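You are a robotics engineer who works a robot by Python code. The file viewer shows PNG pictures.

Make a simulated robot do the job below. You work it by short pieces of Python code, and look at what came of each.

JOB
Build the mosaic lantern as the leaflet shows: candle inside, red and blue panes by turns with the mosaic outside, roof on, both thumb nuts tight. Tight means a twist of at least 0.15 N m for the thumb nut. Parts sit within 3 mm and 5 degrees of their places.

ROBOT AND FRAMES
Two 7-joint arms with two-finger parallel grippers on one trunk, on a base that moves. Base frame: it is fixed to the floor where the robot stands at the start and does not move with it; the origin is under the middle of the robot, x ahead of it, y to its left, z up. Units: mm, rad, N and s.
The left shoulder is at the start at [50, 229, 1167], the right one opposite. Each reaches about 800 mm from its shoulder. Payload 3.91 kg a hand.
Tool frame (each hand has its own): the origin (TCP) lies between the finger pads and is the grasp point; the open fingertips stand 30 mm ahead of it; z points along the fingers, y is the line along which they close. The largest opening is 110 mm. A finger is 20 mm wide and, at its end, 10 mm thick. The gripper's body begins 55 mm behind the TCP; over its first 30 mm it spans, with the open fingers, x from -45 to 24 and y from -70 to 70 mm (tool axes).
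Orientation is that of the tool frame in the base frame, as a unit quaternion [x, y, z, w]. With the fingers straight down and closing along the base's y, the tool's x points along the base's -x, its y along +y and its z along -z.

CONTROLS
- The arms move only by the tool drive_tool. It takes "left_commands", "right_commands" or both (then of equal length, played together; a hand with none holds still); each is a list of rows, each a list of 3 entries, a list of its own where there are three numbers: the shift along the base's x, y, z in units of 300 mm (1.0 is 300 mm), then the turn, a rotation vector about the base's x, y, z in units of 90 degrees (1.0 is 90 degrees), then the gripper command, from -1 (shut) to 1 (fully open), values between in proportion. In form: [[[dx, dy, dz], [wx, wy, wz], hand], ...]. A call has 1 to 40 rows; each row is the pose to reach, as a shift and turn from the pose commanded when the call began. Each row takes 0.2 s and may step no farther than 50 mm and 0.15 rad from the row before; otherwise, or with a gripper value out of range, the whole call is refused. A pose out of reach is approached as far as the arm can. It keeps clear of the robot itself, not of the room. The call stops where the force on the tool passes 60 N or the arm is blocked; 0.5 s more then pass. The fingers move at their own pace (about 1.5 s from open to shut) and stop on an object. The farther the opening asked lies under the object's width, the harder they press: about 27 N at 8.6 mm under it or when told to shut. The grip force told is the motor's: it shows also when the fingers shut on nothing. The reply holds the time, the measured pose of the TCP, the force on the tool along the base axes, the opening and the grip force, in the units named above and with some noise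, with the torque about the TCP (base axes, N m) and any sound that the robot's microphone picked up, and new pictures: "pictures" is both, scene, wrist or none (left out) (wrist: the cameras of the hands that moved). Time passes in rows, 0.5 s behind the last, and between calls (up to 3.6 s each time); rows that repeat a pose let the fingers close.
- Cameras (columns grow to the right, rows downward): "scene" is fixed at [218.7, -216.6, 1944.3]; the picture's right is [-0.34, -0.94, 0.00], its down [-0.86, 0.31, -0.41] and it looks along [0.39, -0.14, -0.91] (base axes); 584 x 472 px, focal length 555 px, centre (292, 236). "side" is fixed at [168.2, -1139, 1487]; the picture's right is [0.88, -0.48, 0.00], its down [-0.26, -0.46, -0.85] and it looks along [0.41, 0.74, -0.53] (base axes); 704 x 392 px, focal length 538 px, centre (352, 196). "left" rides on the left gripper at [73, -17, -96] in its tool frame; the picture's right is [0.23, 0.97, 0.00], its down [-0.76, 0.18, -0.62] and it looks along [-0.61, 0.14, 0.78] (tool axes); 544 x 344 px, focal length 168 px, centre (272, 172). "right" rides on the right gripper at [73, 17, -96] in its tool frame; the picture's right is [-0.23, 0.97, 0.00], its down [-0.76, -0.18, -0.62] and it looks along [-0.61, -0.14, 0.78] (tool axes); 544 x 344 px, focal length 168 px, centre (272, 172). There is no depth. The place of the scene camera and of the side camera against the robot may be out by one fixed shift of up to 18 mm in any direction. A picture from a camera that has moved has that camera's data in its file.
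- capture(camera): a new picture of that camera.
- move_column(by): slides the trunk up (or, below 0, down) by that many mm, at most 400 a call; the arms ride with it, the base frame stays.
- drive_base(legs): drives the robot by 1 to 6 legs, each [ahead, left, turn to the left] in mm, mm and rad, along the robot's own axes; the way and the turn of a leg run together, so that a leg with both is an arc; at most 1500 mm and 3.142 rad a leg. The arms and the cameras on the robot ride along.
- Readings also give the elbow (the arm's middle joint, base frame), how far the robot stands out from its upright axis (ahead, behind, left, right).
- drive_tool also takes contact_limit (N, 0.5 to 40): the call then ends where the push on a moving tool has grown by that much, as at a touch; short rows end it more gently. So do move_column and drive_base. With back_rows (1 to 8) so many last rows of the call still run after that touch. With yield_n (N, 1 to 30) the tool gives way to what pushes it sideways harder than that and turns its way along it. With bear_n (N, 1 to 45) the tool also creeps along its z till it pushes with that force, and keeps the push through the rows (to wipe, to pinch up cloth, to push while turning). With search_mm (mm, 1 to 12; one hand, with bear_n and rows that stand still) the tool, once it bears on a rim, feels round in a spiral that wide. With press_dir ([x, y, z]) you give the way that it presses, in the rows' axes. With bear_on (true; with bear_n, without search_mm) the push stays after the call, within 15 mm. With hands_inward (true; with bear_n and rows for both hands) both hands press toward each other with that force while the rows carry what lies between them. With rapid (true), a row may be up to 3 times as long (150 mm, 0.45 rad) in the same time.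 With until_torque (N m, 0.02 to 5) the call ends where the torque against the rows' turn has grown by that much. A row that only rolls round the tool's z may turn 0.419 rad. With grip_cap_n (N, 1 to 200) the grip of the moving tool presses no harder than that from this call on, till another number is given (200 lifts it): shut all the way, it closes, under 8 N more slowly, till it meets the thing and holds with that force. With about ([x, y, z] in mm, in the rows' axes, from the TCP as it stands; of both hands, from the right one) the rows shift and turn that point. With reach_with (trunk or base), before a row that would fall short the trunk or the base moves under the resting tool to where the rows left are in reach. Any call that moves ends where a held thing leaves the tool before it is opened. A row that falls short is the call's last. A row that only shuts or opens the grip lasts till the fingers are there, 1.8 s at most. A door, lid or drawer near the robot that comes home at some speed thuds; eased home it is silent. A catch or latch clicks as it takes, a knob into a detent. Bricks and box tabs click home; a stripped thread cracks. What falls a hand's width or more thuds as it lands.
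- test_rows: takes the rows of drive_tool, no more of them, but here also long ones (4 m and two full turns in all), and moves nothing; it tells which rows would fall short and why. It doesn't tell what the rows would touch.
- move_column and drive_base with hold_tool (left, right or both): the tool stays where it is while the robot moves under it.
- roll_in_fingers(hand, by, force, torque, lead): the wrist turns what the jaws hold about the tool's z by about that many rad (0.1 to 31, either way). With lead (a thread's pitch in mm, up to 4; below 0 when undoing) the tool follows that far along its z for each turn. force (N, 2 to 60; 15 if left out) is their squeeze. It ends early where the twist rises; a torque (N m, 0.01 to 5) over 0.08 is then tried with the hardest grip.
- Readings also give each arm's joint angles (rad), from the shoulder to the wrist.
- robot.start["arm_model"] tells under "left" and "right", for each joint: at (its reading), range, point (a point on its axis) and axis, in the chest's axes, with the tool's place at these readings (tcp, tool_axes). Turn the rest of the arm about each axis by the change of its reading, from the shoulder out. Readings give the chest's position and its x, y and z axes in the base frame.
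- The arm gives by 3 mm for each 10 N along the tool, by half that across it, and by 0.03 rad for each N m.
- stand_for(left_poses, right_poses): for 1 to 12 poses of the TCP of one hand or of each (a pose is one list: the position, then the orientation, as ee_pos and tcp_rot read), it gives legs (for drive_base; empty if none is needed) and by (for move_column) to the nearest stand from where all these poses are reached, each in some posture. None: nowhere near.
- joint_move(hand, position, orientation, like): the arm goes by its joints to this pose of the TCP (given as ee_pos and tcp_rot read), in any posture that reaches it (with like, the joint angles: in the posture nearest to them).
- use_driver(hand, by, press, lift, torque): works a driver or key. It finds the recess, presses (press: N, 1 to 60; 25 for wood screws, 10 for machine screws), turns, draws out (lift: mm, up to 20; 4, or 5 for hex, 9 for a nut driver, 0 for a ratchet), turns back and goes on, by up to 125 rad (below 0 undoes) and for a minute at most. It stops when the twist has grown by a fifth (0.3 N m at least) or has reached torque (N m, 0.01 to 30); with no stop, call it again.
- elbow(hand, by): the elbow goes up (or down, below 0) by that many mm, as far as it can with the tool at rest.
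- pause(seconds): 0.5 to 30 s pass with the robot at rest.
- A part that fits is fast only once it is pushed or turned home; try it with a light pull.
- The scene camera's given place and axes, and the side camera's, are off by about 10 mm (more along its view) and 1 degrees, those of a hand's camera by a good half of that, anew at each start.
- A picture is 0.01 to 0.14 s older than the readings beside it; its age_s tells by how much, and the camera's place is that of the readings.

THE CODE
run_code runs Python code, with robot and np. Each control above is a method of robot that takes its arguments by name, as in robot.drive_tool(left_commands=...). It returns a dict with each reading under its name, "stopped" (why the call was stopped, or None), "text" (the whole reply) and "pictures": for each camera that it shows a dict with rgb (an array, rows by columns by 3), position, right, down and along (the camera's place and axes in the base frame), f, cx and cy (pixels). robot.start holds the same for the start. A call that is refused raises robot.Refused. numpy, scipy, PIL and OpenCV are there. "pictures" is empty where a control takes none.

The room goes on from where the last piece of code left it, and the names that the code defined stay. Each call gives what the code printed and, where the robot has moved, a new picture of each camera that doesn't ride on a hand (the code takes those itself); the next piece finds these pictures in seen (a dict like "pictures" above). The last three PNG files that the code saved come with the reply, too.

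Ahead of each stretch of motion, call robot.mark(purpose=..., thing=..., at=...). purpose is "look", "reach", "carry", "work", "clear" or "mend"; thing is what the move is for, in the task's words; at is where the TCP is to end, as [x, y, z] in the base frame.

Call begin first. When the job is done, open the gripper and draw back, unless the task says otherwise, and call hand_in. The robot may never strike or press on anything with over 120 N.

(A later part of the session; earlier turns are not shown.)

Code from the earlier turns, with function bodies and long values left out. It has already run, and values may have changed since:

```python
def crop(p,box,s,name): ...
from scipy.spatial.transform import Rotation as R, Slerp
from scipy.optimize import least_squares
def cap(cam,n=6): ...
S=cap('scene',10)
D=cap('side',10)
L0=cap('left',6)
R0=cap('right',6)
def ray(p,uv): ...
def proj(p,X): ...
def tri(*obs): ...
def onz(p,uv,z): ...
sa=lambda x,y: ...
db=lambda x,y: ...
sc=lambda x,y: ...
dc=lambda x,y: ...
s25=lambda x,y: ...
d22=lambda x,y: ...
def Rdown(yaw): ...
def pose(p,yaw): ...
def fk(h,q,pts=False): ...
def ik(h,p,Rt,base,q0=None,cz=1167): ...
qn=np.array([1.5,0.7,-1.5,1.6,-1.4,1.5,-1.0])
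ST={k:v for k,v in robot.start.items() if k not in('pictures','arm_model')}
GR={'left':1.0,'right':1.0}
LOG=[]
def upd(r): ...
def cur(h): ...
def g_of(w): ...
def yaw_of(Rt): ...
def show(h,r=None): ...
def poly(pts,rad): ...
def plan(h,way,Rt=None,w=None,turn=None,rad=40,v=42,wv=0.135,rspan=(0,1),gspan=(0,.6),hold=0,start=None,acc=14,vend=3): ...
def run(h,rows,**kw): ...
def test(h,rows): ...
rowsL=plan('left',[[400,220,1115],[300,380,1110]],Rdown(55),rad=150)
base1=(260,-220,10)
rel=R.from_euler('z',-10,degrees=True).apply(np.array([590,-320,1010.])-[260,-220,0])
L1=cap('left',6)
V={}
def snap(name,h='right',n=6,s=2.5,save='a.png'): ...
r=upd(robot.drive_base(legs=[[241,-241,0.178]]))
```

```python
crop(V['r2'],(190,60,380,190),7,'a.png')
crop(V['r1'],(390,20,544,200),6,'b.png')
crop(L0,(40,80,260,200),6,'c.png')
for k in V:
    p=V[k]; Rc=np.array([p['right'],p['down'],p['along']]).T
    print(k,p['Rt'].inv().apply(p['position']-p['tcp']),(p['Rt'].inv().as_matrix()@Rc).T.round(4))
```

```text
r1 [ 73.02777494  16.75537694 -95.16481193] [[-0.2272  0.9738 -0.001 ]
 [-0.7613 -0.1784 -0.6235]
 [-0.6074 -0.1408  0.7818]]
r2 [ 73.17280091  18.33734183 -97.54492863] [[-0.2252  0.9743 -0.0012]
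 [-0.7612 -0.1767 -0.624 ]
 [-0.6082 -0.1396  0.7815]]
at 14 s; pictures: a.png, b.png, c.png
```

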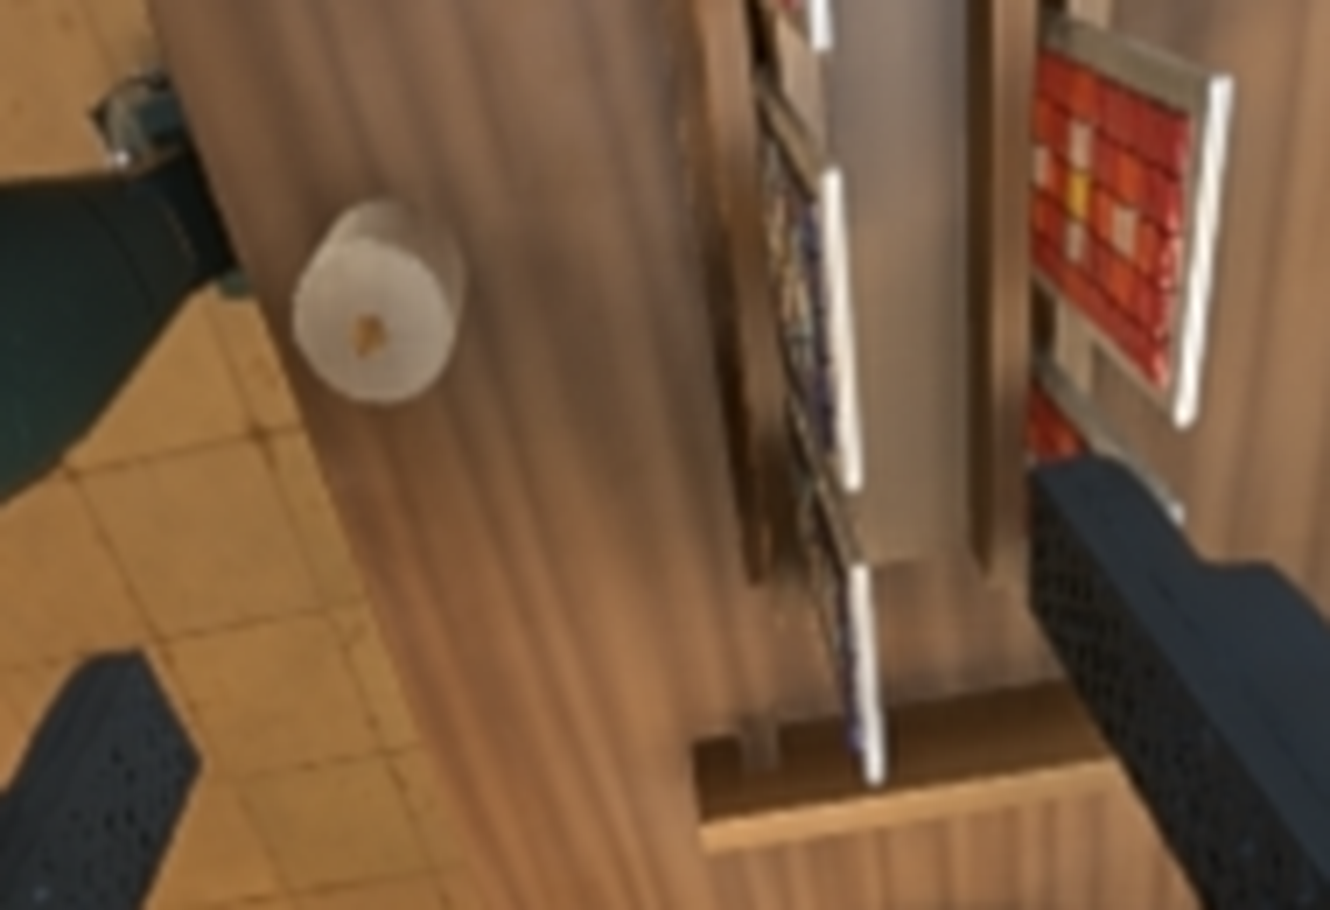

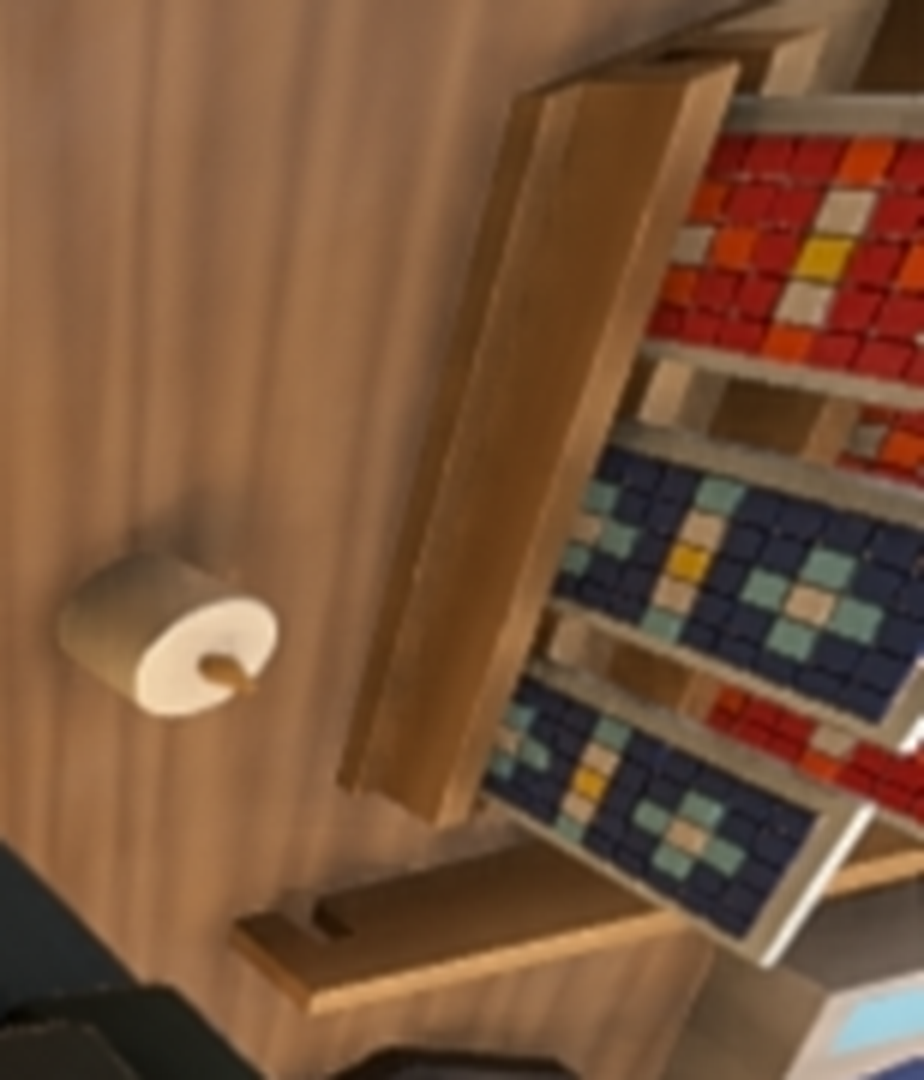

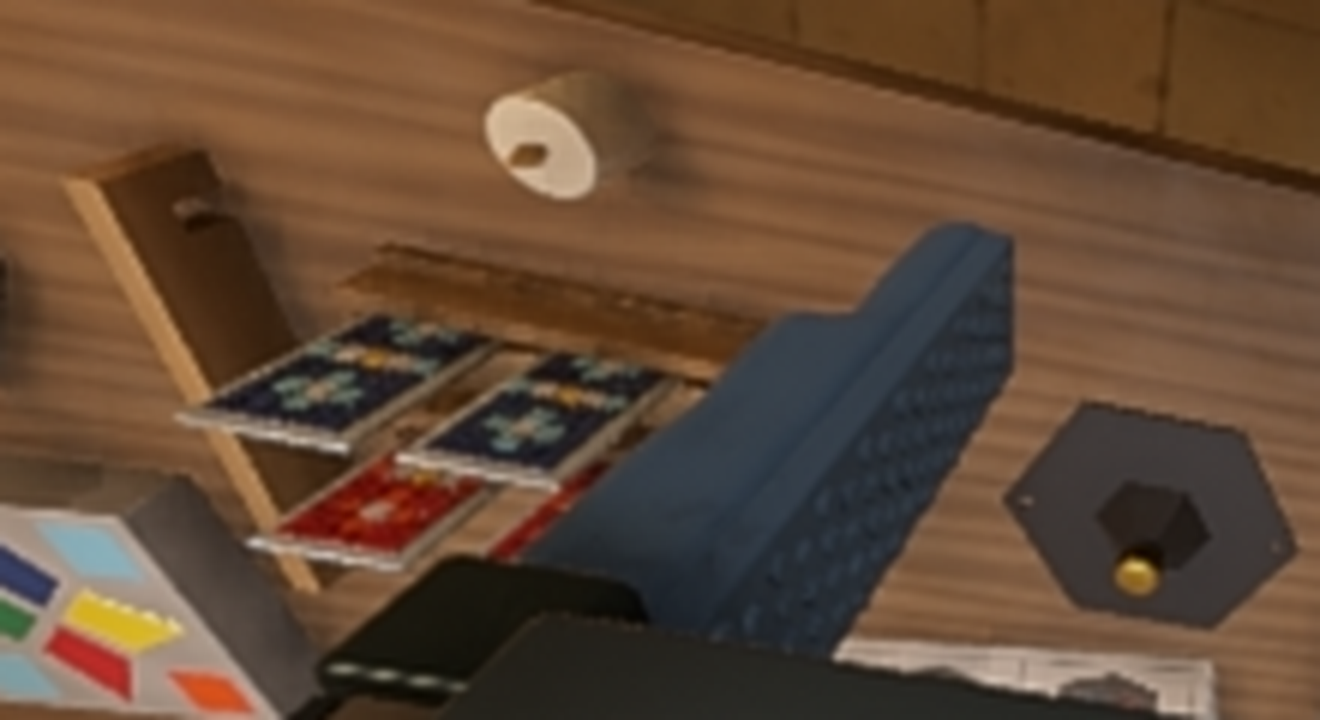

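```python
def Rcam(p):
    M=np.array([p['right'],p['down'],p['along']]).T; U,_,Vt=np.linalg.svd(M); return U@Vt
def mount(h):
    s=1 if h=='right' else -1
    M=np.array([[-0.2275*s,0.9738,0],[-0.7615,-0.178*s,-0.6233],[-0.607,-0.1418*s,0.782]]).T; U,_,Vt=np.linalg.svd(M)
    return np.array([73,17.*s,-96]),U@Vt
def toolpose(p,h):
    t,M=mount(h); Rt=Rcam(p)@M.T; return p['position']-Rt@t,Rt
L0['hand']='left';L1['hand']='left';R0['hand']='right'; S['hand']='scene'; D['hand']='side'
V.update(S=S,D=D,L0=L0,L1=L1,R0=R0)
CAL={k:np.zeros(6) for k in('scene','side','left','right')}
def fix(p,cal=None,extra=None):
    """picture with corrected camera pose; correction is in the camera's own axes"""
    c=(CAL if cal is None else cal)[p['hand']]; Rc=Rcam(p)
    pos=p['position']+Rc@c[:3]; Rn=Rc@R.from_rotvec(c[3:]).as_matrix()
    if extra is not None: pos=pos+extra[:3]; Rn=R.from_rotvec(extra[3:]).as_matrix()@Rn
    q=dict(p); q.update(position=pos,right=Rn[:,0],down=Rn[:,1],along=Rn[:,2]); return q
def toolcam(h,cal=None):
    t,M=mount(h); return fix(dict(position=t,right=M[:,0],down=M[:,1],along=M[:,2],f=167.7,cx=272.,cy=172.,hand=h),cal)
OBS=[]
def add(v,o,s,**k):
    for n,xy in k.items(): OBS.append((v,n,np.array([o[0]+xy[0]/s,o[1]+xy[1]/s])))
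add('r2',(190,60),7,candle=(376,318),f1R=(822,48),f2L=(831,170),f2R=(853,490),f3L=(858,566),f3R=(877,783),b2L=(1222,77),b2R=(1182,428),barT=(700,828),barB=(693,743))
add('r2',(0,0),2.5,nutR=(1047,383),leafBR=(1032,327),tileFL=(1119,439),orange=(1082,463),b1R=(917,130))
add('r1',(390,20),6,candle=(206,656),f3L=(865,807),f3R=(765,963),f2R=(907,749),f1y=(825,258),f2y=(686,562),f3y=(589,783),barT=(310,1001),barB=(238,920))
add('L0',(40,80),6,candle=(541,146),f3R=(183,418),f3L=(345,447),f2R=(400,459),f2L=(553,486),b3R=(253,542),b3L=(397,565),f3y=(374,356),f2y=(568,396),knob=(1137,577),barT=(97,180),barB=(207,150),
    roofR=(1003,498),roofL=(1297,548),roofNR=(1085,402),roofNL=(1244,430),roofFL=(1213,630),roofFR=(1075,607),orange=(210,692),lblue=(88,549))
add('S',(105,200),6,candle=(1007,657),knob=(237,472),f1L=(623,420),f1R=(780,372),f2L=(829,355),f2R=(984,307),f3L=(1031,290),f3R=(1184,243),b1R=(731,221),b2L=(777,205),b2R=(931,158),b3L=(975,143),b3R=(1128,98),
    f1y=(718,461),f2y=(915,396),f3y=(1108,333),roofR=(474,447),roofL=(53,578),roofNR=(418,648),roofNL=(208,718),roofFL=(118,383),roofFR=(321,318))
add('S',(340,130),8,studA=(333,527),studB=(790,372),ring=(487,645),cNL=(452,908),cNR=(712,820),lblue=(58,303),orange2=(361,178))
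add('S',(0,0),2.5,nutR=(752,402),leafTL=(138,356),leafTR=(617,154),leafBR=(705,444),leafBL=(303,637),tileFL=(783,328),orange=(818,337))
add('D',(295,150),7,candle=(196,597),knob=(293,120),f1L=(326,143),f1R=(415,222),f2L=(438,247),f2R=(528,330),f3L=(560,358),f3R=(660,455),b3L=(735,311),b3R=(842,400),b2R=(703,278),f2y=(484,425),f3y=(602,565),roofNL=(78,223),roofNR=(178,327),roofL=(198,128),roofFL=(408,131))
add('D',(420,230),7,studA=(322,178),studB=(728,508),cNL=(113,725),cNR=(330,950),nutR=(620,113),lblue=(675,285),orange=(922,152))
add('D',(0,0),2.2,leafTL=(891,135),leafTR=(1195,243),leafBR=(1057,521),leafBL=(794,364),tileFL=(1208,532),orange2=(1235,663))
OBS=[o for o in OBS if o[1]!='ring']
FING={'right':[((10,55,30),(190+1030/7,60+468/7)),((-10,55,30),(190+1030/7,60+605/7)),((10,-55,30),(190+138/7,60+650/7)),((-10,-55,30),(190+201/7,60+762/7))],
      'left':[((10,-55,30),(40+1014/6,80+238/6)),((-10,-55,30),(40+1014/6,80+370/6)),((10,55,30),(861/2.5,375/2.5)),((-10,55,30),(835/2.5,417/2.5))]}
def BA(fs=1.5,verbose=True):
    names=sorted({o[1] for o in OBS}); names=[n for n in names if sum(o[1]==n for o in OBS)>1]
    views=sorted({o[0] for o in OBS}); hv=[v for v in views if V[v]['hand'] in('left','right')]
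    X0=np.array([tri(*[(fix(V[v]),uv) for v,m,uv in OBS if m==n])[0] for n in names]); ks=list(CAL)
    byv={v:([names.index(n) for w,n,uv in OBS if w==v and n in names],np.array([uv for w,n,uv in OBS if w==v and n in names])) for v in views}
    def un(x): return {k:x[6*i:6*i+6] for i,k in enumerate(ks)},{v:x[24+6*i:30+6*i] for i,v in enumerate(hv)},x[24+6*len(hv):].reshape(-1,3)
    def f(x):
        cal,ex,X=un(x); res=[]
        for v in views: res.append(((proj(fix(V[v],cal,ex.get(v)),X[byv[v][0]])-byv[v][1])/0.35).ravel())
        for k in ks: res.append(cal[k]/(np.array([15,15,20,.017,.017,.017]) if k[0]=='s' else np.array([4,4,6,.01,.01,.01])))
        for v in hv: res.append(ex[v]/np.array([.4,.4,.4,.001,.001,.001]))
        for h in FING:
            for Xf,uv in FING[h]: res.append((proj(toolcam(h,cal),Xf)-uv)/fs)
        return np.concatenate(res)
    s=least_squares(f,np.r_[np.concatenate([CAL[k] for k in ks]),np.zeros(6*len(hv)),X0.ravel()],loss='soft_l1',f_scale=2,x_scale='jac')
    cal,ex,X=un(s.x); sd=np.sqrt(np.diag(np.linalg.inv(s.jac.T@s.jac))); cs,_,Xs=un(sd)
    if verbose:
        for k in ks: print(k,cal[k][:3].round(1),np.degrees(cal[k][3:]).round(2),'+-',cs[k][:3].round(1),np.degrees(cs[k][3:]).round(2))
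        for v in views:
            e=proj(fix(V[v],cal,ex.get(v)),X[byv[v][0]])-byv[v][1]; n=np.linalg.norm(e,axis=1)
            print(v,'rms %.2f'%np.sqrt((e**2).mean()),[(names[i],round(a,1)) for i,a in zip(byv[v][0],n) if a>1], ex[v].round(3) if v in ex else '')
        for n,x,e in zip(names,X,Xs): print(n,x.round(1),e.round(1))
        for h in FING: print(h,[(proj(toolcam(h,cal),Xf)-uv).round(1) for Xf,uv in FING[h]])
    return cal,ex,dict(zip(names,X))
for h in FING: print(h,[(proj(toolcam(h),Xf)-uv).round(1) for Xf,uv in FING[h]])
cal,EX,PT=BA()
```

```text
right [array([ 0.4, -2.5]), array([ 0.2, -0.2]), array([-1.4, -1.1]), array([-0.7,  0.5])]
left [array([-2.5,  4.7]), array([-2.3,  4.5]), array([-8.8,  1.7]), array([-8. ,  2.5])]
scene [ 14.2   1.8 -18.5] [ 0.24  0.28 -0.67] +- [5.4 4.8 3.9] [0.24 0.28 0.2 ]
side [ -3.    0.3 -13.9] [-0.4  -0.38  0.07] +- [5.4 7.  5.4] [0.35 0.27 0.21]
left [-4.1  2.   6.6] [ 0.14 -0.17 -0.56] +- [0.9 0.9 1.3] [0.25 0.19 0.2 ]
right [-1.1 -0.3 -2.6] [ 0.1   0.23 -0.22] +- [0.9 1.  1.4] [0.3  0.2  0.14]
D rms 0.36 [('f2y', np.float64(2.5))] 
L0 rms 0.36 [('f3R', np.float64(1.1))] [-0.017 -0.072 -0.001 -0.     0.     0.   ]
S rms 0.23 [] 
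r1 rms 0.26 [] [ 0.081  0.133  0.032  0.    -0.     0.   ]
r2 rms 0.28 [] [-0.052 -0.049 -0.039 -0.     0.    -0.   ]
b1R [ 702.5 -268.9  895.7] [3.8 1.7 8.7]
b2L [ 701.3 -285.6  898.3] [2.5 1.7 5.8]
b2R [ 700.9 -342.6  898.2] [1.1 1.5 2.3]
b3L [ 701.2 -360.4  896.9] [1.2 1.6 2.3]
b3R [ 702.1 -415.5  895.7] [1.2 1.8 2.3]
barB [ 597.6 -483.   779.3] [1.5 2.4 2.7]
barT [ 596.1 -486.3  821.2] [1.4 2.2 2.6]
cNL [ 603.2 -635.6  792.4] [1.7 2.7 3.2]
cNR [ 603.9 -718.   794.6] [1.9 3.  3.4]
candle [ 543.2 -314.1  817.6] [1.  1.4 2.1]
f1L [ 641.9 -212.3  896.8] [1.2 1.3 2.3]
f1R [ 641.8 -268.8  896.4] [0.9 1.2 2.3]
f1y [ 637.  -239.4  845.2] [1.4 1.4 2.2]
f2L [ 641.4 -286.1  897.3] [0.9 1.2 2.1]
f2R [ 641.1 -341.5  897.8] [0.9 1.4 2.1]
f2y [ 638.9 -313.6  842.9] [1.3 1.6 2.3]
f3L [ 641.1 -359.1  897.2] [0.9 1.5 2.1]
f3R [ 641.5 -414.9  896.8] [1.  1.7 2.2]
f3y [ 639.2 -387.6  841.9] [1.1 1.7 2.3]
knob [699.7 -74.1 822.1] [1.8 1.3 3. ]
lblue [ 817.2 -597.4  817.3] [1.7 2.6 3.2]
leafBL [793.2 -31.9 780.5] [2.5 1.7 3.9]
leafBR [ 861.9 -445.8  783.5] [1.7 2.2 3.2]
leafTL [ 942.    -3.8 1038.6] [3.  1.7 3.5]
leafTR [1010.  -420.9 1042.3] [2.5 2.4 2.7]
nutR [ 888.5 -504.8  787.3] [1.9 2.5 3.3]
orange [ 923.  -586.2  815.9] [2.  2.8 3.4]
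orange2 [ 827.4 -700.4  818.4] [2.  3.1 3.5]
roofFL [769.3 -33.7 778.1] [2.3 1.5 3.7]
roofFR [ 769.1 -113.2  779.9] [2.7 1.5 4.4]
roofL [698.8   5.2 779.6] [2.3 1.5 3.7]
roofNL [628.8 -35.9 778.6] [1.8 1.4 3.3]
roofNR [ 631.1 -114.8  776.3] [1.6 1.4 2.9]
roofR [ 699.2 -154.4  779.3] [2.3 1.5 4.3]
studA [ 673.7 -607.5  917.8] [1.6 2.5 2.8]
studB [ 675.3 -742.7  920.7] [1.9 3.1 3.2]
tileFL [ 944.7 -558.4  815.1] [2.1 2.7 3.4]
right [array([-0.2, -0.5]), array([-0.5,  1.1]), array([ 0.3, -0.4]), array([0.6, 0.9])]
left [array([ 0.6, -0.6]), array([0.4, 0.7]), array([-0.2, -0.5]), array([-0.6,  1.2])]
at 14 s; pictures: none, as the robot has not moved
```

```python
CAL.update(cal)
tc=toolcam('right')
def onplane(p,uv,n,c):
    o,d=ray(p,uv); n=np.array(n,float); return o+d*(c-o@n)/(d@n)
for uv in [(1017,477),(362,568),(680,522)]: print('housing',onplane(tc,np.array(uv)/2.5,[1,0,0],24).round(1))
for uv in [(978,470),(1048,461),(905,350),(930,352),(878,315)]: print('carriage/finger',onplane(tc,np.array(uv)/2.5,[1,0,0],12).round(1))
Sf,Df=fix(S),fix(D)
t0,Rt0=toolpose(R0,'right')
for uv,y in [((365,638),-55),((550,597),-55),((420,697),-68),((523,675),-68),((535,897),-60),((598,490),-20)]:
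    print(uv,(Rt0.T@(onplane(Df,(uv[0]/4,60+uv[1]/4),[0,1,0],t0[1]+y)-t0)).round(1))
print('post NL top',tri((Sf,sa(538,692)),(Df,db(222,375))))
print('post NR top',tri((Sf,sa(760,612)),(Df,db(412,548))))
print('post FL top',tri((Sf,sa(365,338)),(Df,db(592,220))))
print('post FR top',tri((Sf,sa(574,265)),(Df,db(793,372))))
for uv in [(452,922)]: print('base bottom',tri((Sf,sa(448,925)),(Df,db(112,758))))
print('ring',[onz(Sf,sa(*uv),799).round(1) for uv in [(402,645),(572,645),(421,645),(553,645),(487,569),(487,722)]])
print('candle w',[onz(fix(V['r2']),(190+u/7,60+v/7),817.6).round(1) for u,v in [(294,318),(458,318),(376,233),(376,404)]])
crop(D,(425,245,545,380),8,'a.png');crop(S,(360,150,450,255),10,'b.png')
```

```text
housing [ 24.   53.1 -56.1]
housing [ 24.  -52.9 -55. ]
housing [ 24.    4.8 -55.2]
carriage/finger [ 12.   57.  -43.4]
carriage/finger [ 12.   68.2 -43.7]
carriage/finger [12.  61.9  0.1]
carriage/finger [12.  66.7 -3. ]
carriage/finger [12.  63.  21.9]
(365, 638) [ 22.9 -55.  -60.2]
(550, 597) [-21.9 -55.  -58.2]
(420, 697) [ 14.5 -68.  -47.1]
(523, 675) [-10.1 -68.  -45.3]
(535, 897) [  1.8 -60.   31.6]
(598, 490) [-42.6 -20.  -66.6]
post NL top (array([ 615.9, -643.6,  906.8]), [0.7, 0.7])
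post NR top (array([ 617.3, -709.3,  907.5]), [0.3, 0.3])
post FL top (array([ 729.6, -643. ,  908. ]), [0.3, 0.3])
post FR top (array([ 732.1, -707.4,  907.9]), [0.2, 0.2])
base bottom (array([ 603.2, -636.5,  781.5]), [0.5, 0.5])
ring [array([ 684.5, -654.5,  799. ]), array([ 667.9, -701.8,  799. ]), array([ 682.6, -659.8,  799. ]), array([ 669.7, -696.5,  799. ]), array([ 699.3, -688.6,  799. ]), array([ 653.1, -667.7,  799. ])]
candle w [array([ 524.9, -308.6,  817.6]), array([ 563.4, -317.1,  817.6]), array([ 550.1, -294.7,  817.6]), array([ 537.5, -332.9,  817.6])]
at 14 s; pictures: a.png, b.png
```

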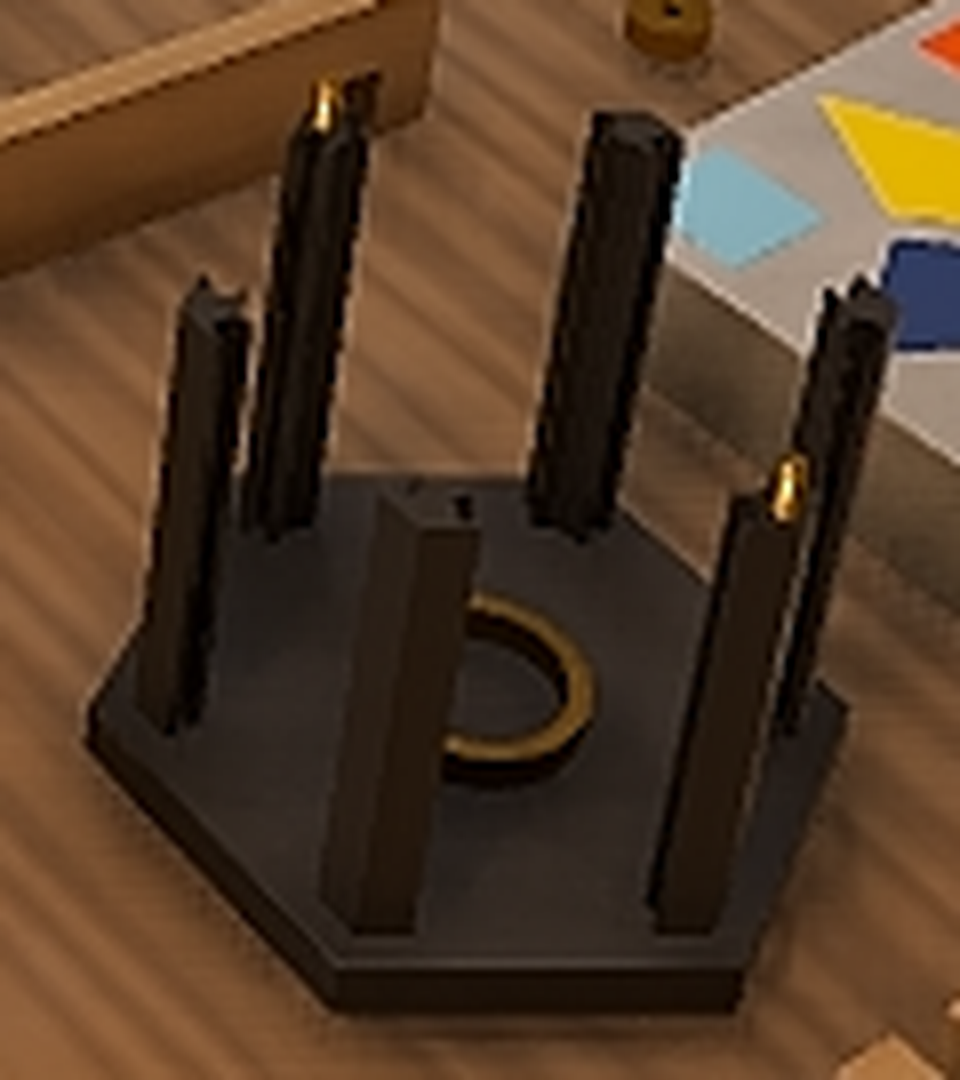

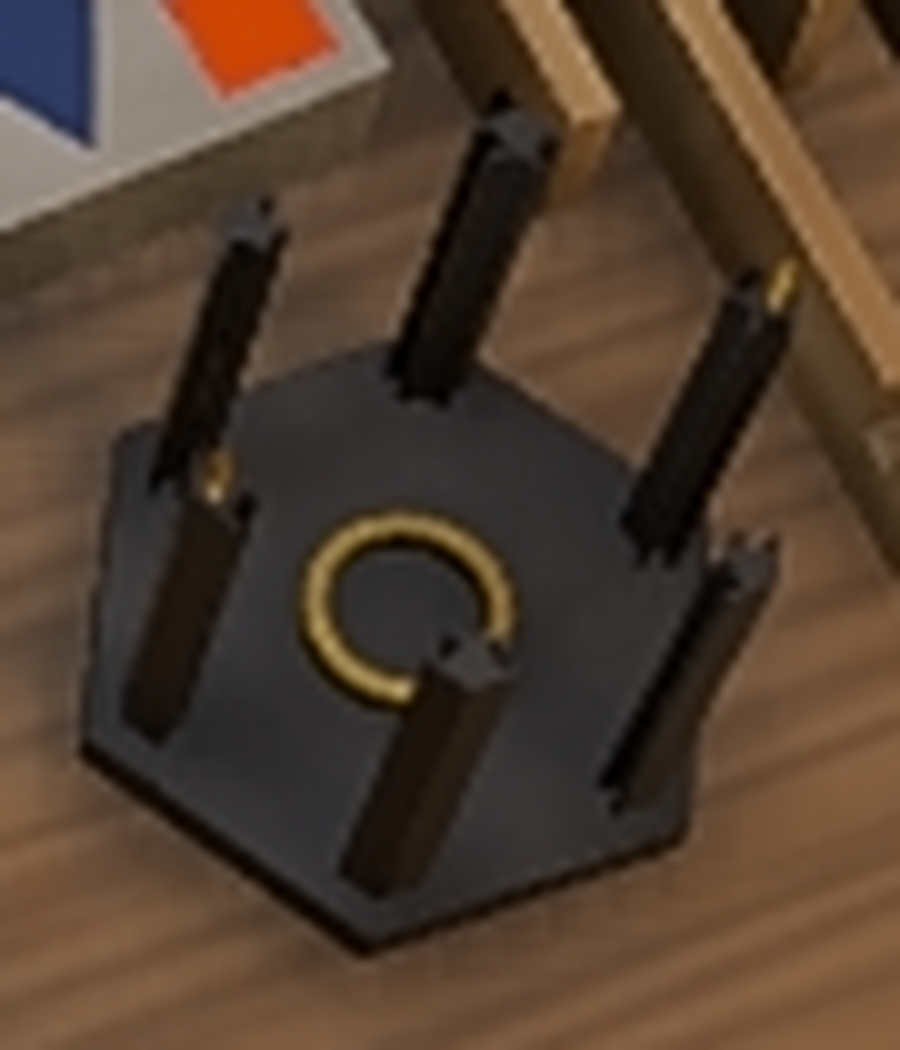

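```python
def cur(h):
    p=robot.capture(camera=h)['pictures'][h]; t,M=toolpose(p,h); return t,R.from_matrix(M)
def show(h,r=None):
    p,Rt=cur(h); z=Rt.apply([0,0,1])
    print(h,'t',ST['t'],'pos',p.round(1),'ee',ST[h+'_ee_pos'],'yaw %.2f'%yaw_of(Rt),'tilt',np.degrees(z[:2]).round(2),'F',ST[h+'_wrist_force'],'T',ST[h+'_wrist_torque'],'w',ST[h+'_width'],'gf',ST[h+'_grip_force'],'q',ST[h+'_joint angles'],'chest',ST['chest position'],'stopped',ST['stopped'])
robot.mark(purpose='reach',thing='candle',at=[543,-314,840])
run('right',plan('right',[[547,-314,940],[543.5,-314,880]],Rdown(-90),w=66,rad=50))
p=snap('r3'); crop(p,(190,40,420,200),6,'b.png')
print({n:proj(fix(p),PT[n]).round(1) for n in('candle','f2y','f3y','f1y','barT','barB')})
```

```text
right t 15.5 pos [ 540.4 -313.1  878.7] ee [541.4, -313.5, 879.9] yaw -90.09 tilt [-0.19  0.1 ] F [-0.5, -0.1, -0.5] T [0.05, 0.03, 0.02] w 65.9 gf 0.0 q [1.272, 0.843, -1.716, 2.454, -1.979, 1.496, 0.258] chest [262.3, -216.8, 1167.8] stopped None
["right joints allow a turn about the tool's z of: [2.967, -3.491]"]
{'candle': array([275.6, 134.7]), 'f2y': array([389., 124.]), 'f3y': array([375.4, 186.7]), 'f1y': array([4.143e+02, 3.000e-01]), 'barT': array([331.1, 226.3]), 'barB': array([325.5, 204.4])}
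at 16 s; pictures: scene, side, a.png, b.png
```

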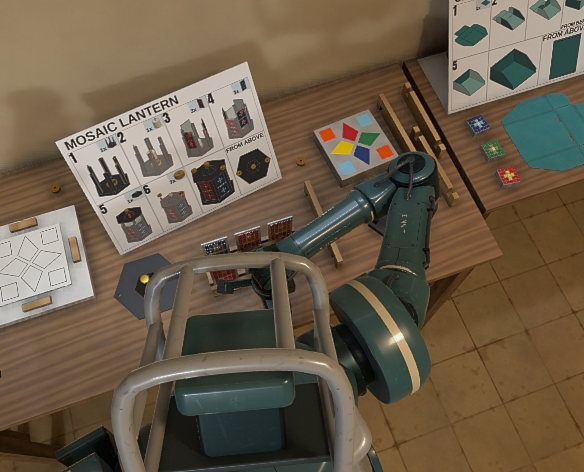

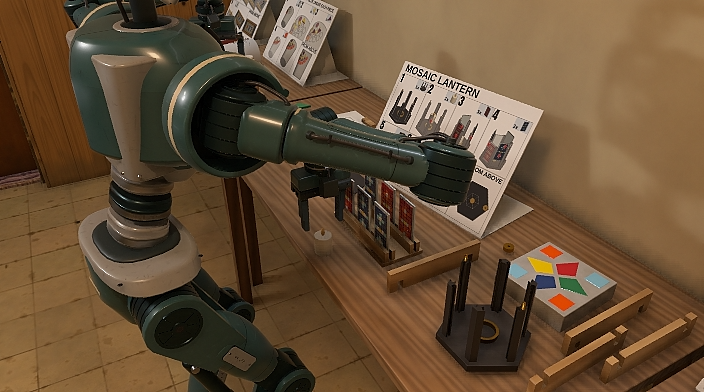

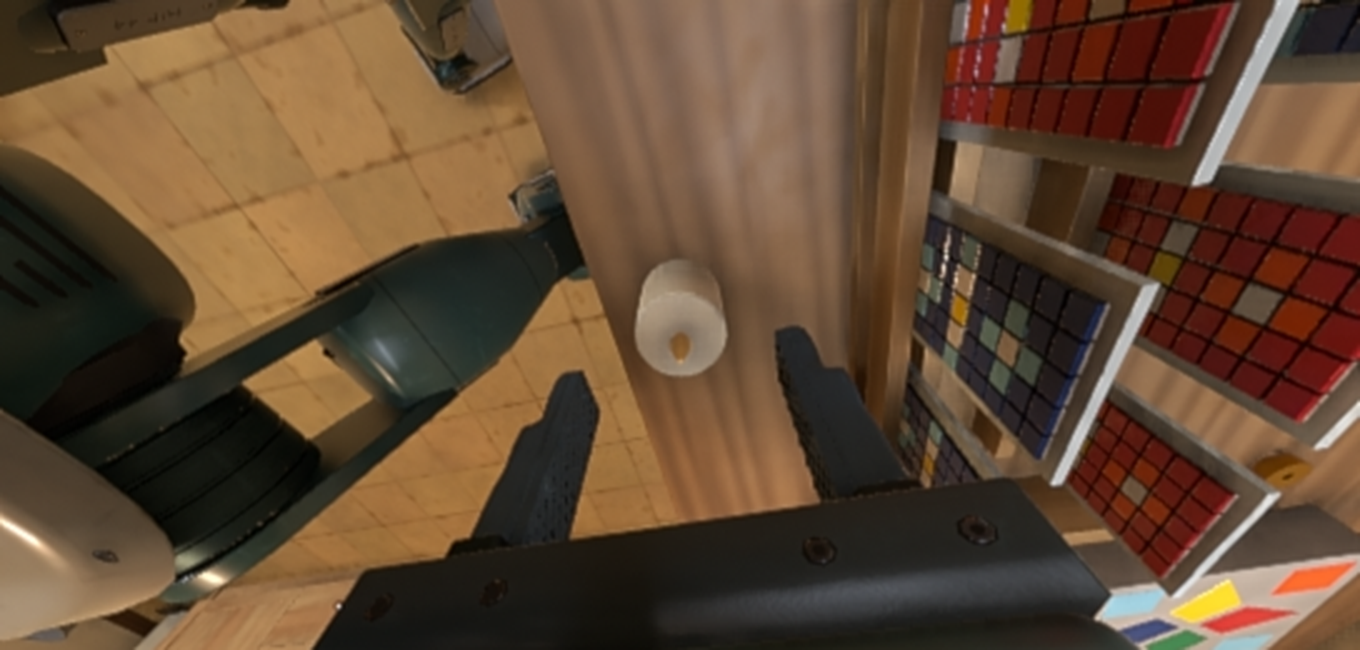

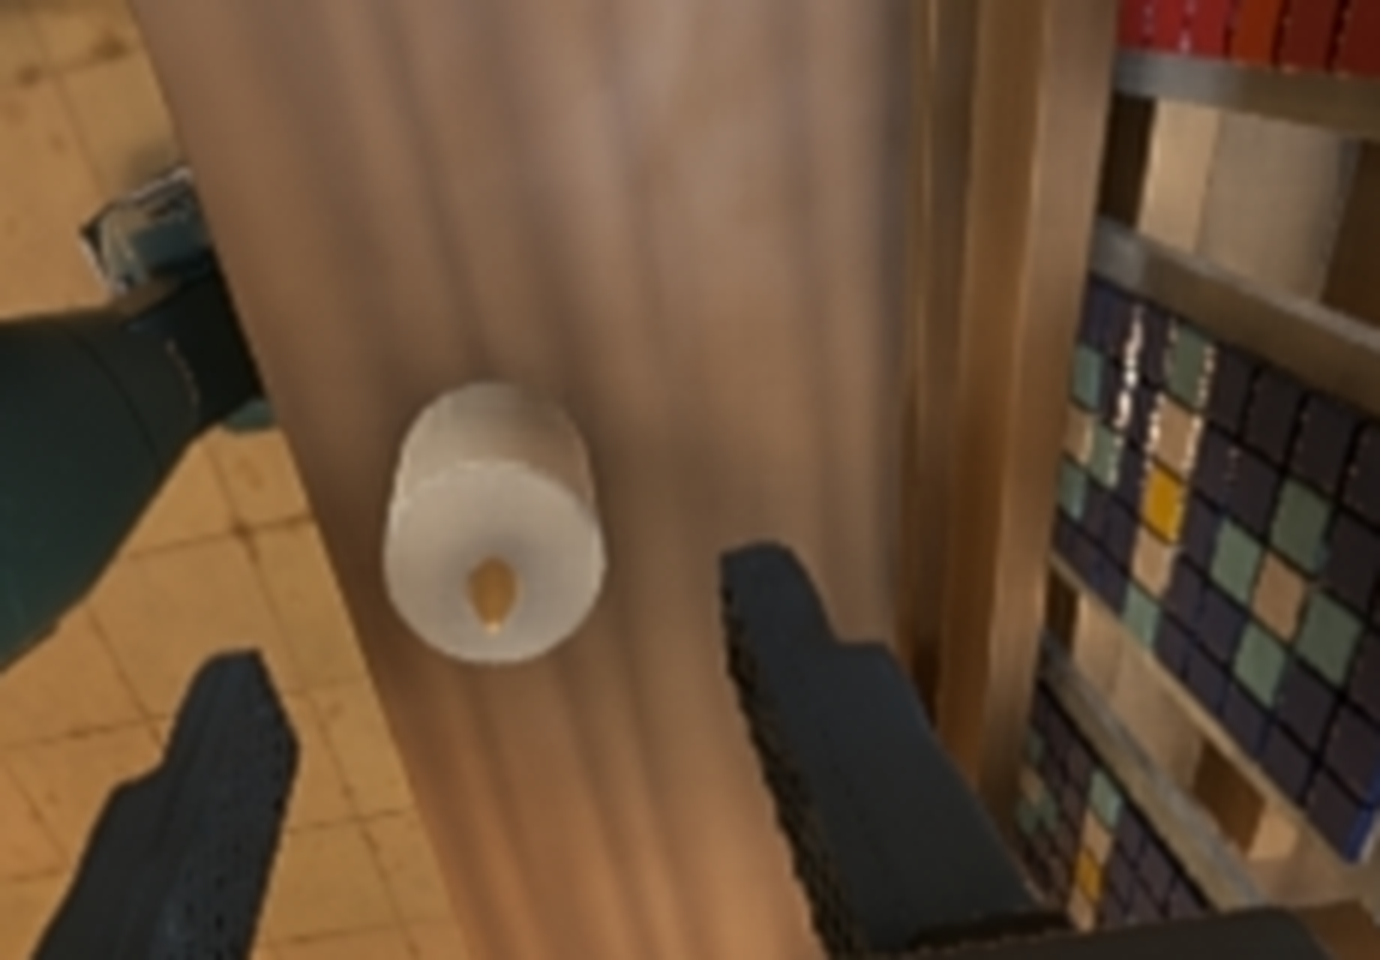

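```python
for l in LOG: print(l['t'],l['left_ee_pos'],l['left_tcp_rot'],l['right_ee_pos'],l['right_tcp_rot'],l['chest position'],l['robot x, y, heading'])
print(cur('left')[0],cur('right')[0])
print(toolpose(L1,'left')[0],toolpose(V['r1'],'right')[0],toolpose(V['r2'],'right')[0],toolpose(V['r3'],'right')[0])
r=robot.test_rows(right_commands=[[[0,0,0],[0,0,0],GR['right']]]); print(r)
def fkw(h,l):
    a,A=fk(h,l[h+'_joint angles']); C=np.array(l['chest axes']).T
    return (C@a).round(1)
for l in LOG: print(fkw('right',l),np.array(l['right_ee_pos'])-fkw('right',l),np.array(l['left_ee_pos'])-fkw('left',l))
```

```text
2.9 [310.2, 360.4, 1059.1] [-0.462, 0.887, -0.002, -0.002] [163.2, -571.2, 1124.0] [0.0, 1.0, -0.001, 0.0] [0.1, -0.6, 1166.9] [-1.2, -1.8, -0.004]
11.2 [310.5, 359.9, 1059.1] [-0.462, 0.887, -0.001, -0.002] [308.2, -156.6, 1010.5] [0.767, 0.641, 0.0, -0.002] [1.1, 1.1, 1170.1] [-1.2, -1.8, -0.004]
14.0 [499.4, 195.6, 1059.4] [-0.542, 0.84, -0.001, -0.001] [592.2, -312.8, 1008.7] [0.705, 0.709, 0.0, -0.002] [260.5, -215.0, 1168.0] [264.3, -214.5, 0.185]
15.5 [501.4, 195.4, 1060.1] [-0.542, 0.84, -0.001, -0.001] [541.4, -313.5, 879.9] [0.708, 0.707, -0.001, -0.001] [262.3, -216.8, 1167.8] [264.6, -214.7, 0.185]
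[ 499.54739564  195.55765673 1059.70238829] [ 540.36757425 -313.11305559  878.73559729]
[ 308.81244353  360.51159033 1060.41799883] [ 308.06529893 -156.59676416 1009.68353648] [ 593.80489282 -312.77197349 1010.30789053] [ 540.36757425 -313.11305559  878.73559729]
{'stopped': None, 'text': 'every row is in reach', 'every row is in reach': '', 'pictures': {}}
[ 163.9 -571.2  -42.6] [-7.0000e-01  0.0000e+00  1.1666e+03] [8.0000e-01 0.0000e+00 1.1665e+03]
[ 308.1 -156.2 -157.8] [ 1.0000e-01 -4.0000e-01  1.1683e+03] [ 9.0000e-01 -5.0000e-01  1.1672e+03]
[ 331.7  -97.3 -157.7] [ 260.5 -215.5 1166.4] [ 261.1 -215.4 1167.5]
[ 279.7  -98.5 -288.1] [ 261.7 -215.  1168. ] [ 263.1 -215.7 1168.2]
at 16 s; pictures: scene, side
```

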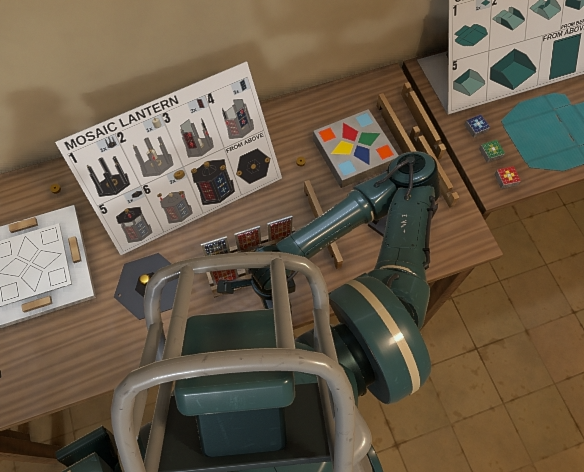

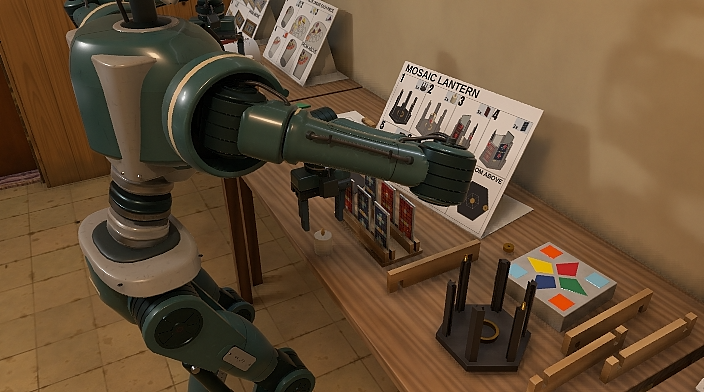

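```python
def chest_est(st):
    b=np.array(st['robot x, y, heading']); Ls=[l for l in LOG+[robot.start] if np.abs((np.array(l['robot x, y, heading'])-b)*[1,1,500]).max()<2.0 and abs(l['trunk travel left (down, up)'][0]-st['trunk travel left (down, up)'][0])<1.5]
    Cs=R.from_matrix([np.array(l['chest axes']).T for l in Ls]).mean().as_matrix()
    o=np.mean([np.array(l[h+'_ee_pos'])-Cs@fk(h,l[h+'_joint angles'])[0] for l in Ls for h in('left','right')],0)
    return o,Cs
def fuse(h,st,p):
    o,Cs=chest_est(st); a,A=fk(h,st[h+'_joint angles']); tc_,Mc=toolpose(p.get('raw',p),h)
    pos=(4*np.array(st[h+'_ee_pos'])+3*(o+Cs@a)+tc_)/8
    Rt=R.concatenate([R.from_quat(st[h+'_tcp_rot']),R.from_matrix(Cs@A),R.from_matrix(Mc)]).mean([1,.7,1])
    return pos,Rt
def setpose(p,h,st):
    if 'raw' not in p: p['raw']={k:p[k] for k in('position','right','down','along')}
    pos,Rt=fuse(h,st,p); t,M=mount(h); Rn=Rt.as_matrix()@M
    p.update(tcp=pos,Rt=Rt,position=pos+Rt.apply(t),right=Rn[:,0],down=Rn[:,1],along=Rn[:,2])
def cur(h): return fuse(h,ST,robot.capture(camera=h)['pictures'][h])
def snap(name,h='right',n=6,s=2.5,save='a.png'):
    p=cap(h,n); p['q']=ST[h+'_joint angles']; p['w']=ST[h+'_width']; p['hand']=h; p['st']=dict(ST); setpose(p,h,ST); V[name]=p
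    if save: crop(p,(0,0,544,260),s,save)
    return p
for k in('r1','r2','r3'): setpose(V[k],'right',V[k]['st']); print(k,V[k]['tcp'].round(1),yaw_of(V[k]['Rt']))
setpose(L0,'left',robot.start); setpose(R0,'right',robot.start); setpose(L1,'left',LOG[0])
crop(V['r3'],(400,50,544,250),5,'a.png')
D3=cap('side',6); crop(D3,(280,150,380,270),8,'b.png')
```

```text
r1 [ 308.2 -156.5 1009.9] -100.21955829618663
r2 [ 592.8 -312.8 1009.3] -89.61974415637377
r3 [ 541.2 -313.6  879.6] -90.11646026929905
at 16 s; pictures: a.png, b.png
```

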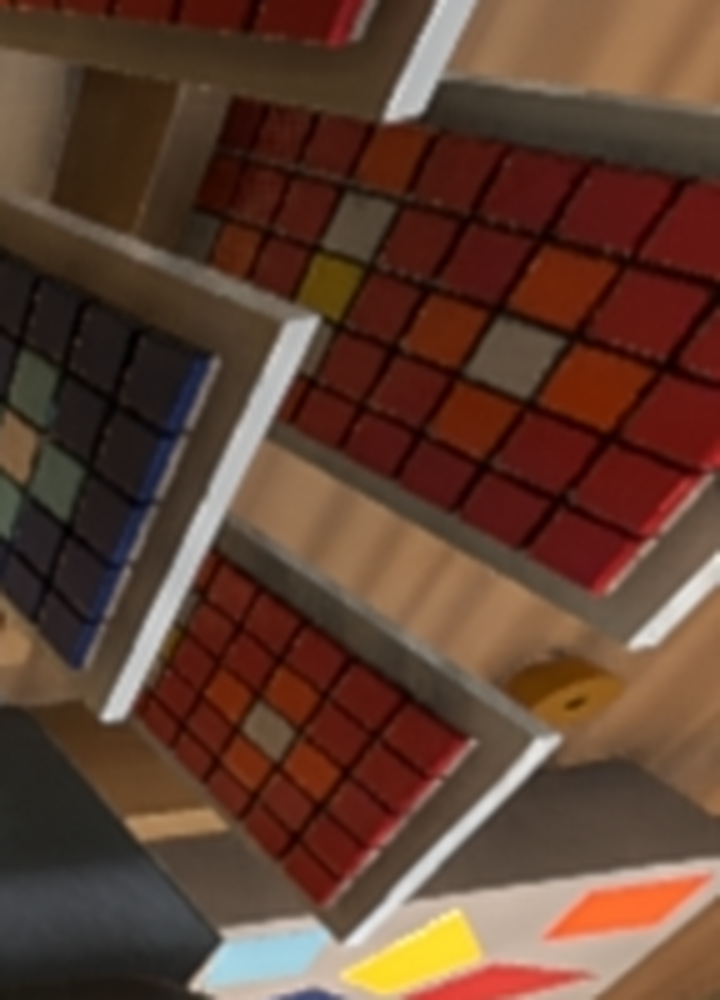

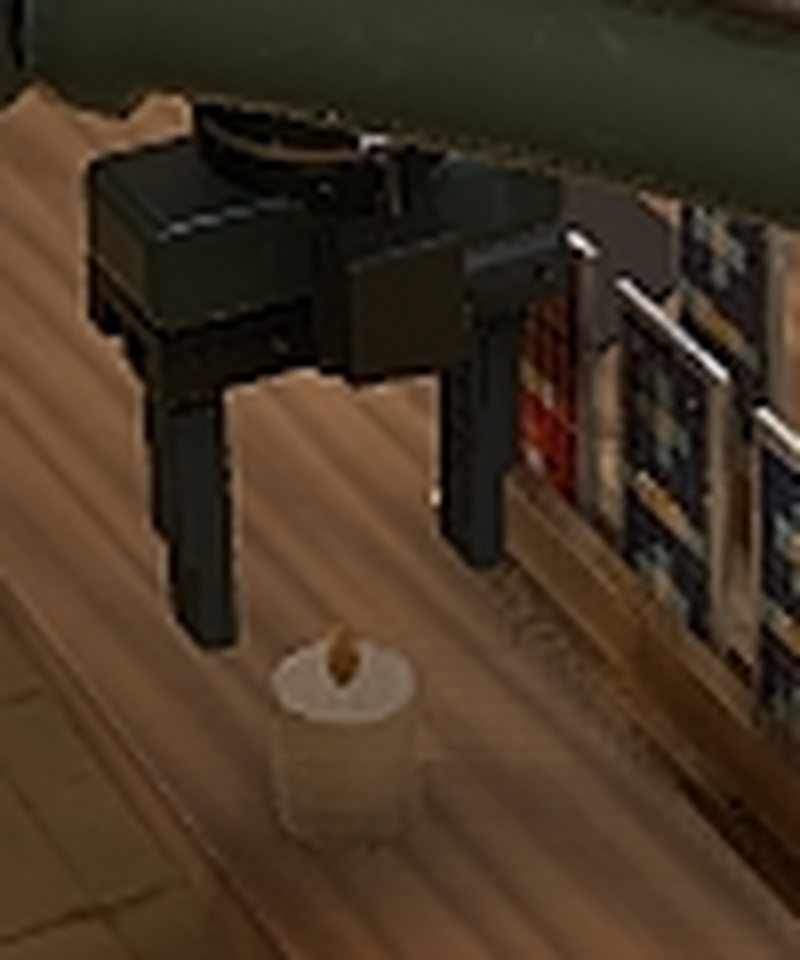

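```python
add('r3',(400,50),5,f1R=(403,119),f2L=(302,320),f2R=(114,720),b2R=(640,647),b3L=(547,737),b3R=(347,941),nutR=(574,704),orange=(628,906),lblue=(268,957))
add('r3',(190,40),6,candle=(494,566),f2y=(1163,506),f3y=(1089,882))
OBS=[o for o in OBS if not(o[0]=='D' and o[1]=='f2y')]
FING['right']+=[((10,33,30),(190+721/6,40+553/6)),((10,-33,30),(190+258/6,40+650/6)),((-10,-33,30),(190+299/6,40+745/6))]
KNOWN=[('D',V['r3']['tcp']+V['r3']['Rt'].apply([-10,-33,30]),(280+236/8,150+644/8)),('D',V['r3']['tcp']+V['r3']['Rt'].apply([-10,33,30]),(280+471/8,150+571/8))]
def BA(fs=1.0,verbose=True):
    names=sorted({o[1] for o in OBS}); names=[n for n in names if sum(o[1]==n for o in OBS)>1]
    views=sorted({o[0] for o in OBS}); hv=[v for v in views if V[v]['hand'] in('left','right')]
    X0=np.array([tri(*[(fix(V[v]),uv) for v,m,uv in OBS if m==n])[0] for n in names]); ks=list(CAL)
    byv={v:([names.index(n) for w,n,uv in OBS if w==v and n in names],np.array([uv for w,n,uv in OBS if w==v and n in names])) for v in views}
    def un(x): return {k:x[6*i:6*i+6] for i,k in enumerate(ks)},{v:x[24+6*i:30+6*i] for i,v in enumerate(hv)},x[24+6*len(hv):].reshape(-1,3)
    def f(x):
        cal,ex,X=un(x); res=[]
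        for v in views: res.append(((proj(fix(V[v],cal,ex.get(v)),X[byv[v][0]])-byv[v][1])/0.35).ravel())
        for k in ks: res.append(cal[k]/(np.array([15,15,20,.017,.017,.017]) if k[0]=='s' else np.array([4,4,6,.01,.01,.01])))
        for v in hv: res.append(ex[v]/np.array([.4,.4,.4,.001,.001,.001]))
        for h in FING:
            for Xf,uv in FING[h]: res.append((proj(toolcam(h,cal),Xf)-uv)/fs)
        for v,Xk,uv in KNOWN: res.append((proj(fix(V[v],cal),Xk)-uv)/.5)
        return np.concatenate(res)
    s=least_squares(f,np.r_[np.concatenate([CAL[k] for k in ks]),np.zeros(6*len(hv)),X0.ravel()],loss='soft_l1',f_scale=2,x_scale='jac')
    cal,ex,X=un(s.x); sd=np.sqrt(np.diag(np.linalg.inv(s.jac.T@s.jac))); cs,_,Xs=un(sd)
    if verbose:
        for k in ks: print(k,cal[k][:3].round(1),np.degrees(cal[k][3:]).round(2),'+-',cs[k][:3].round(1),np.degrees(cs[k][3:]).round(2))
        for v in views:
            e=proj(fix(V[v],cal,ex.get(v)),X[byv[v][0]])-byv[v][1]; n=np.linalg.norm(e,axis=1)
            print(v,'rms %.2f'%np.sqrt((e**2).mean()),[(names[i],round(float(a),1)) for i,a in zip(byv[v][0],n) if a>1], (ex[v]*[1,1,1,1000,1000,1000]).round(2) if v in ex else '')
        for n,x,e in zip(names,X,Xs): print(n,x.round(1),e.round(1))
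        for h in FING: print(h,[(proj(toolcam(h,cal),Xf)-uv).round(1).tolist() for Xf,uv in FING[h]])
        print([(proj(fix(V[v],cal),Xk)-uv).round(1).tolist() for v,Xk,uv in KNOWN])
    return cal,ex,dict(zip(names,X))
cal,EX,PT=BA()
```

```text
scene [ 10.6  -2.6 -15. ] [-0.05  0.47 -0.67] +- [4.5 4.3 3.1] [0.21 0.22 0.17]
side [-1.   1.2 -8.4] [-0.35 -0.56  0.24] +- [4.9 5.7 3.7] [0.3  0.25 0.15]
left [-4.   2.7  6.8] [ 0.41 -0.2  -0.51] +- [0.6 0.7 0.9] [0.19 0.14 0.15]
right [-0.2 -1.1 -3.2] [-0.24 -0.03 -0.23] +- [0.5 0.6 0.7] [0.18 0.11 0.12]
D rms 0.18 [] 
L0 rms 0.40 [('f3R', 1.1)] [-0.03 -0.17  0.01 -0.23  0.11  0.03]
S rms 0.21 [] 
r1 rms 0.28 [] [ 0.1   0.16  0.02  0.34 -0.17  0.49]
r2 rms 0.33 [] [-0.23  0.09  0.01 -0.25  0.01  0.17]
r3 rms 0.20 [] [ 0.31 -0.04  0.04  0.01  0.01 -0.67]
b1R [ 700.4 -269.   896.4] [3.3 1.2 7.5]
b2L [ 699.3 -285.7  898.6] [2.2 1.2 4.9]
b2R [ 699.3 -342.1  897.6] [0.7 0.7 0.8]
b3L [ 699.5 -359.7  896.9] [0.8 0.8 0.8]
b3R [ 699.7 -415.2  896.2] [0.8 0.9 0.9]
barB [ 595.1 -482.6  780.6] [1.  1.6 1.7]
barT [ 593.8 -485.7  822.4] [1.  1.5 1.5]
cNL [ 600.8 -634.4  794.1] [1.2 1.5 1.8]
cNR [ 601.4 -716.3  796.4] [1.4 1.7 2. ]
candle [ 541.3 -313.8  818.8] [0.5 0.7 0.8]
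f1L [ 640.2 -212.6  897.5] [0.9 0.9 1.4]
f1R [ 640.2 -268.9  897.5] [0.6 0.6 0.8]
f1y [ 635.1 -239.8  845.5] [1.2 0.8 1.4]
f2L [ 639.9 -286.1  897.4] [0.6 0.6 0.8]
f2R [ 639.4 -341.4  897.9] [0.6 0.7 0.8]
f2y [ 636.2 -313.6  843.6] [0.8 0.8 1.2]
f3L [ 639.3 -358.9  897.5] [0.6 0.7 0.8]
f3R [ 639.6 -414.5  897.2] [0.7 0.8 0.9]
f3y [ 636.4 -387.5  843.2] [0.7 0.8 0.9]
knob [697.1 -75.2 823.5] [1.5 0.9 2.1]
lblue [ 814.1 -595.9  817.3] [1.2 1.4 1.4]
leafBL [789.5 -33.6 782.5] [2.1 1.3 2.9]
leafBR [ 857.4 -445.5  784.7] [1.3 1.2 1.6]
leafTL [ 938.7   -5.6 1038.3] [2.3 1.5 2.8]
leafTR [1006.7 -420.5 1040.8] [1.9 1.6 1.7]
nutR [ 883.5 -504.4  789.9] [1.4 1.3 1.5]
orange [ 918.4 -585.   816.4] [1.4 1.5 1.5]
orange2 [ 823.3 -698.7  819.3] [1.6 1.7 1.9]
roofFL [765.8 -35.3 779.9] [2.  1.2 2.6]
roofFR [ 766.1 -114.2  780.5] [2.4 1.1 3.7]
roofL [695.9   3.5 781.7] [1.9 1.1 2.7]
roofNL [626.4 -37.2 780.6] [1.6 1.  2.3]
roofNR [ 628.7 -115.6  778.1] [1.3 0.9 1.9]
roofR [ 696.6 -155.1  780.2] [2.1 1.  3.6]
studA [ 671.6 -606.3  918. ] [1.3 1.4 1.6]
studB [ 672.9 -741.   921.1] [1.6 1.8 1.9]
tileFL [ 939.7 -557.6  815.9] [1.6 1.6 1.7]
right [[-0.6, -0.6], [-0.8, 1.1], [0.3, -0.5], [0.6, 0.7], [-1.2, -0.2], [0.2, -0.7], [1.1, 1.3]]
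left [[0.6, -0.7], [0.4, 0.7], [-0.0, -0.6], [-0.5, 1.2]]
[[0.4, -0.3], [-0.1, -0.2]]
at 16 s; pictures: none, as the robot has not moved
```

```python
CAL.update(cal)
def grip_rows(rows,w,n=1): return rows+[[rows[-1][0],rows[-1][1],g_of(w)]]*n
def still(h): return [[[0,0,0],[0,0,0],GR[h]]]
rows=grip_rows(plan('right',[[541.2,-313.8,840.7]],Rdown(-90),acc=8),32,2)
run('right',rows)
p=snap('r4'); D4=cap('side',4); crop(D4,(280,170,380,270),8,'b.png')
```

```text
right t 17.8 pos [ 543.1 -313.5  841.4] ee [543.3, -313.4, 841.7] yaw -90.10 tilt [-0.2   0.04] F [-0.6, 1.0, -1.0] T [0.02, -0.01, 0.02] w 36.9 gf 13.4 q [1.189, 0.829, -1.777, 2.386, -2.105, 1.438, 0.236] chest [262.3, -216.8, 1167.8] stopped None
["right joints allow a turn about the tool's z of: [3.142, -3.491]"]
at 18 s; pictures: scene, side, a.png, b.png
```

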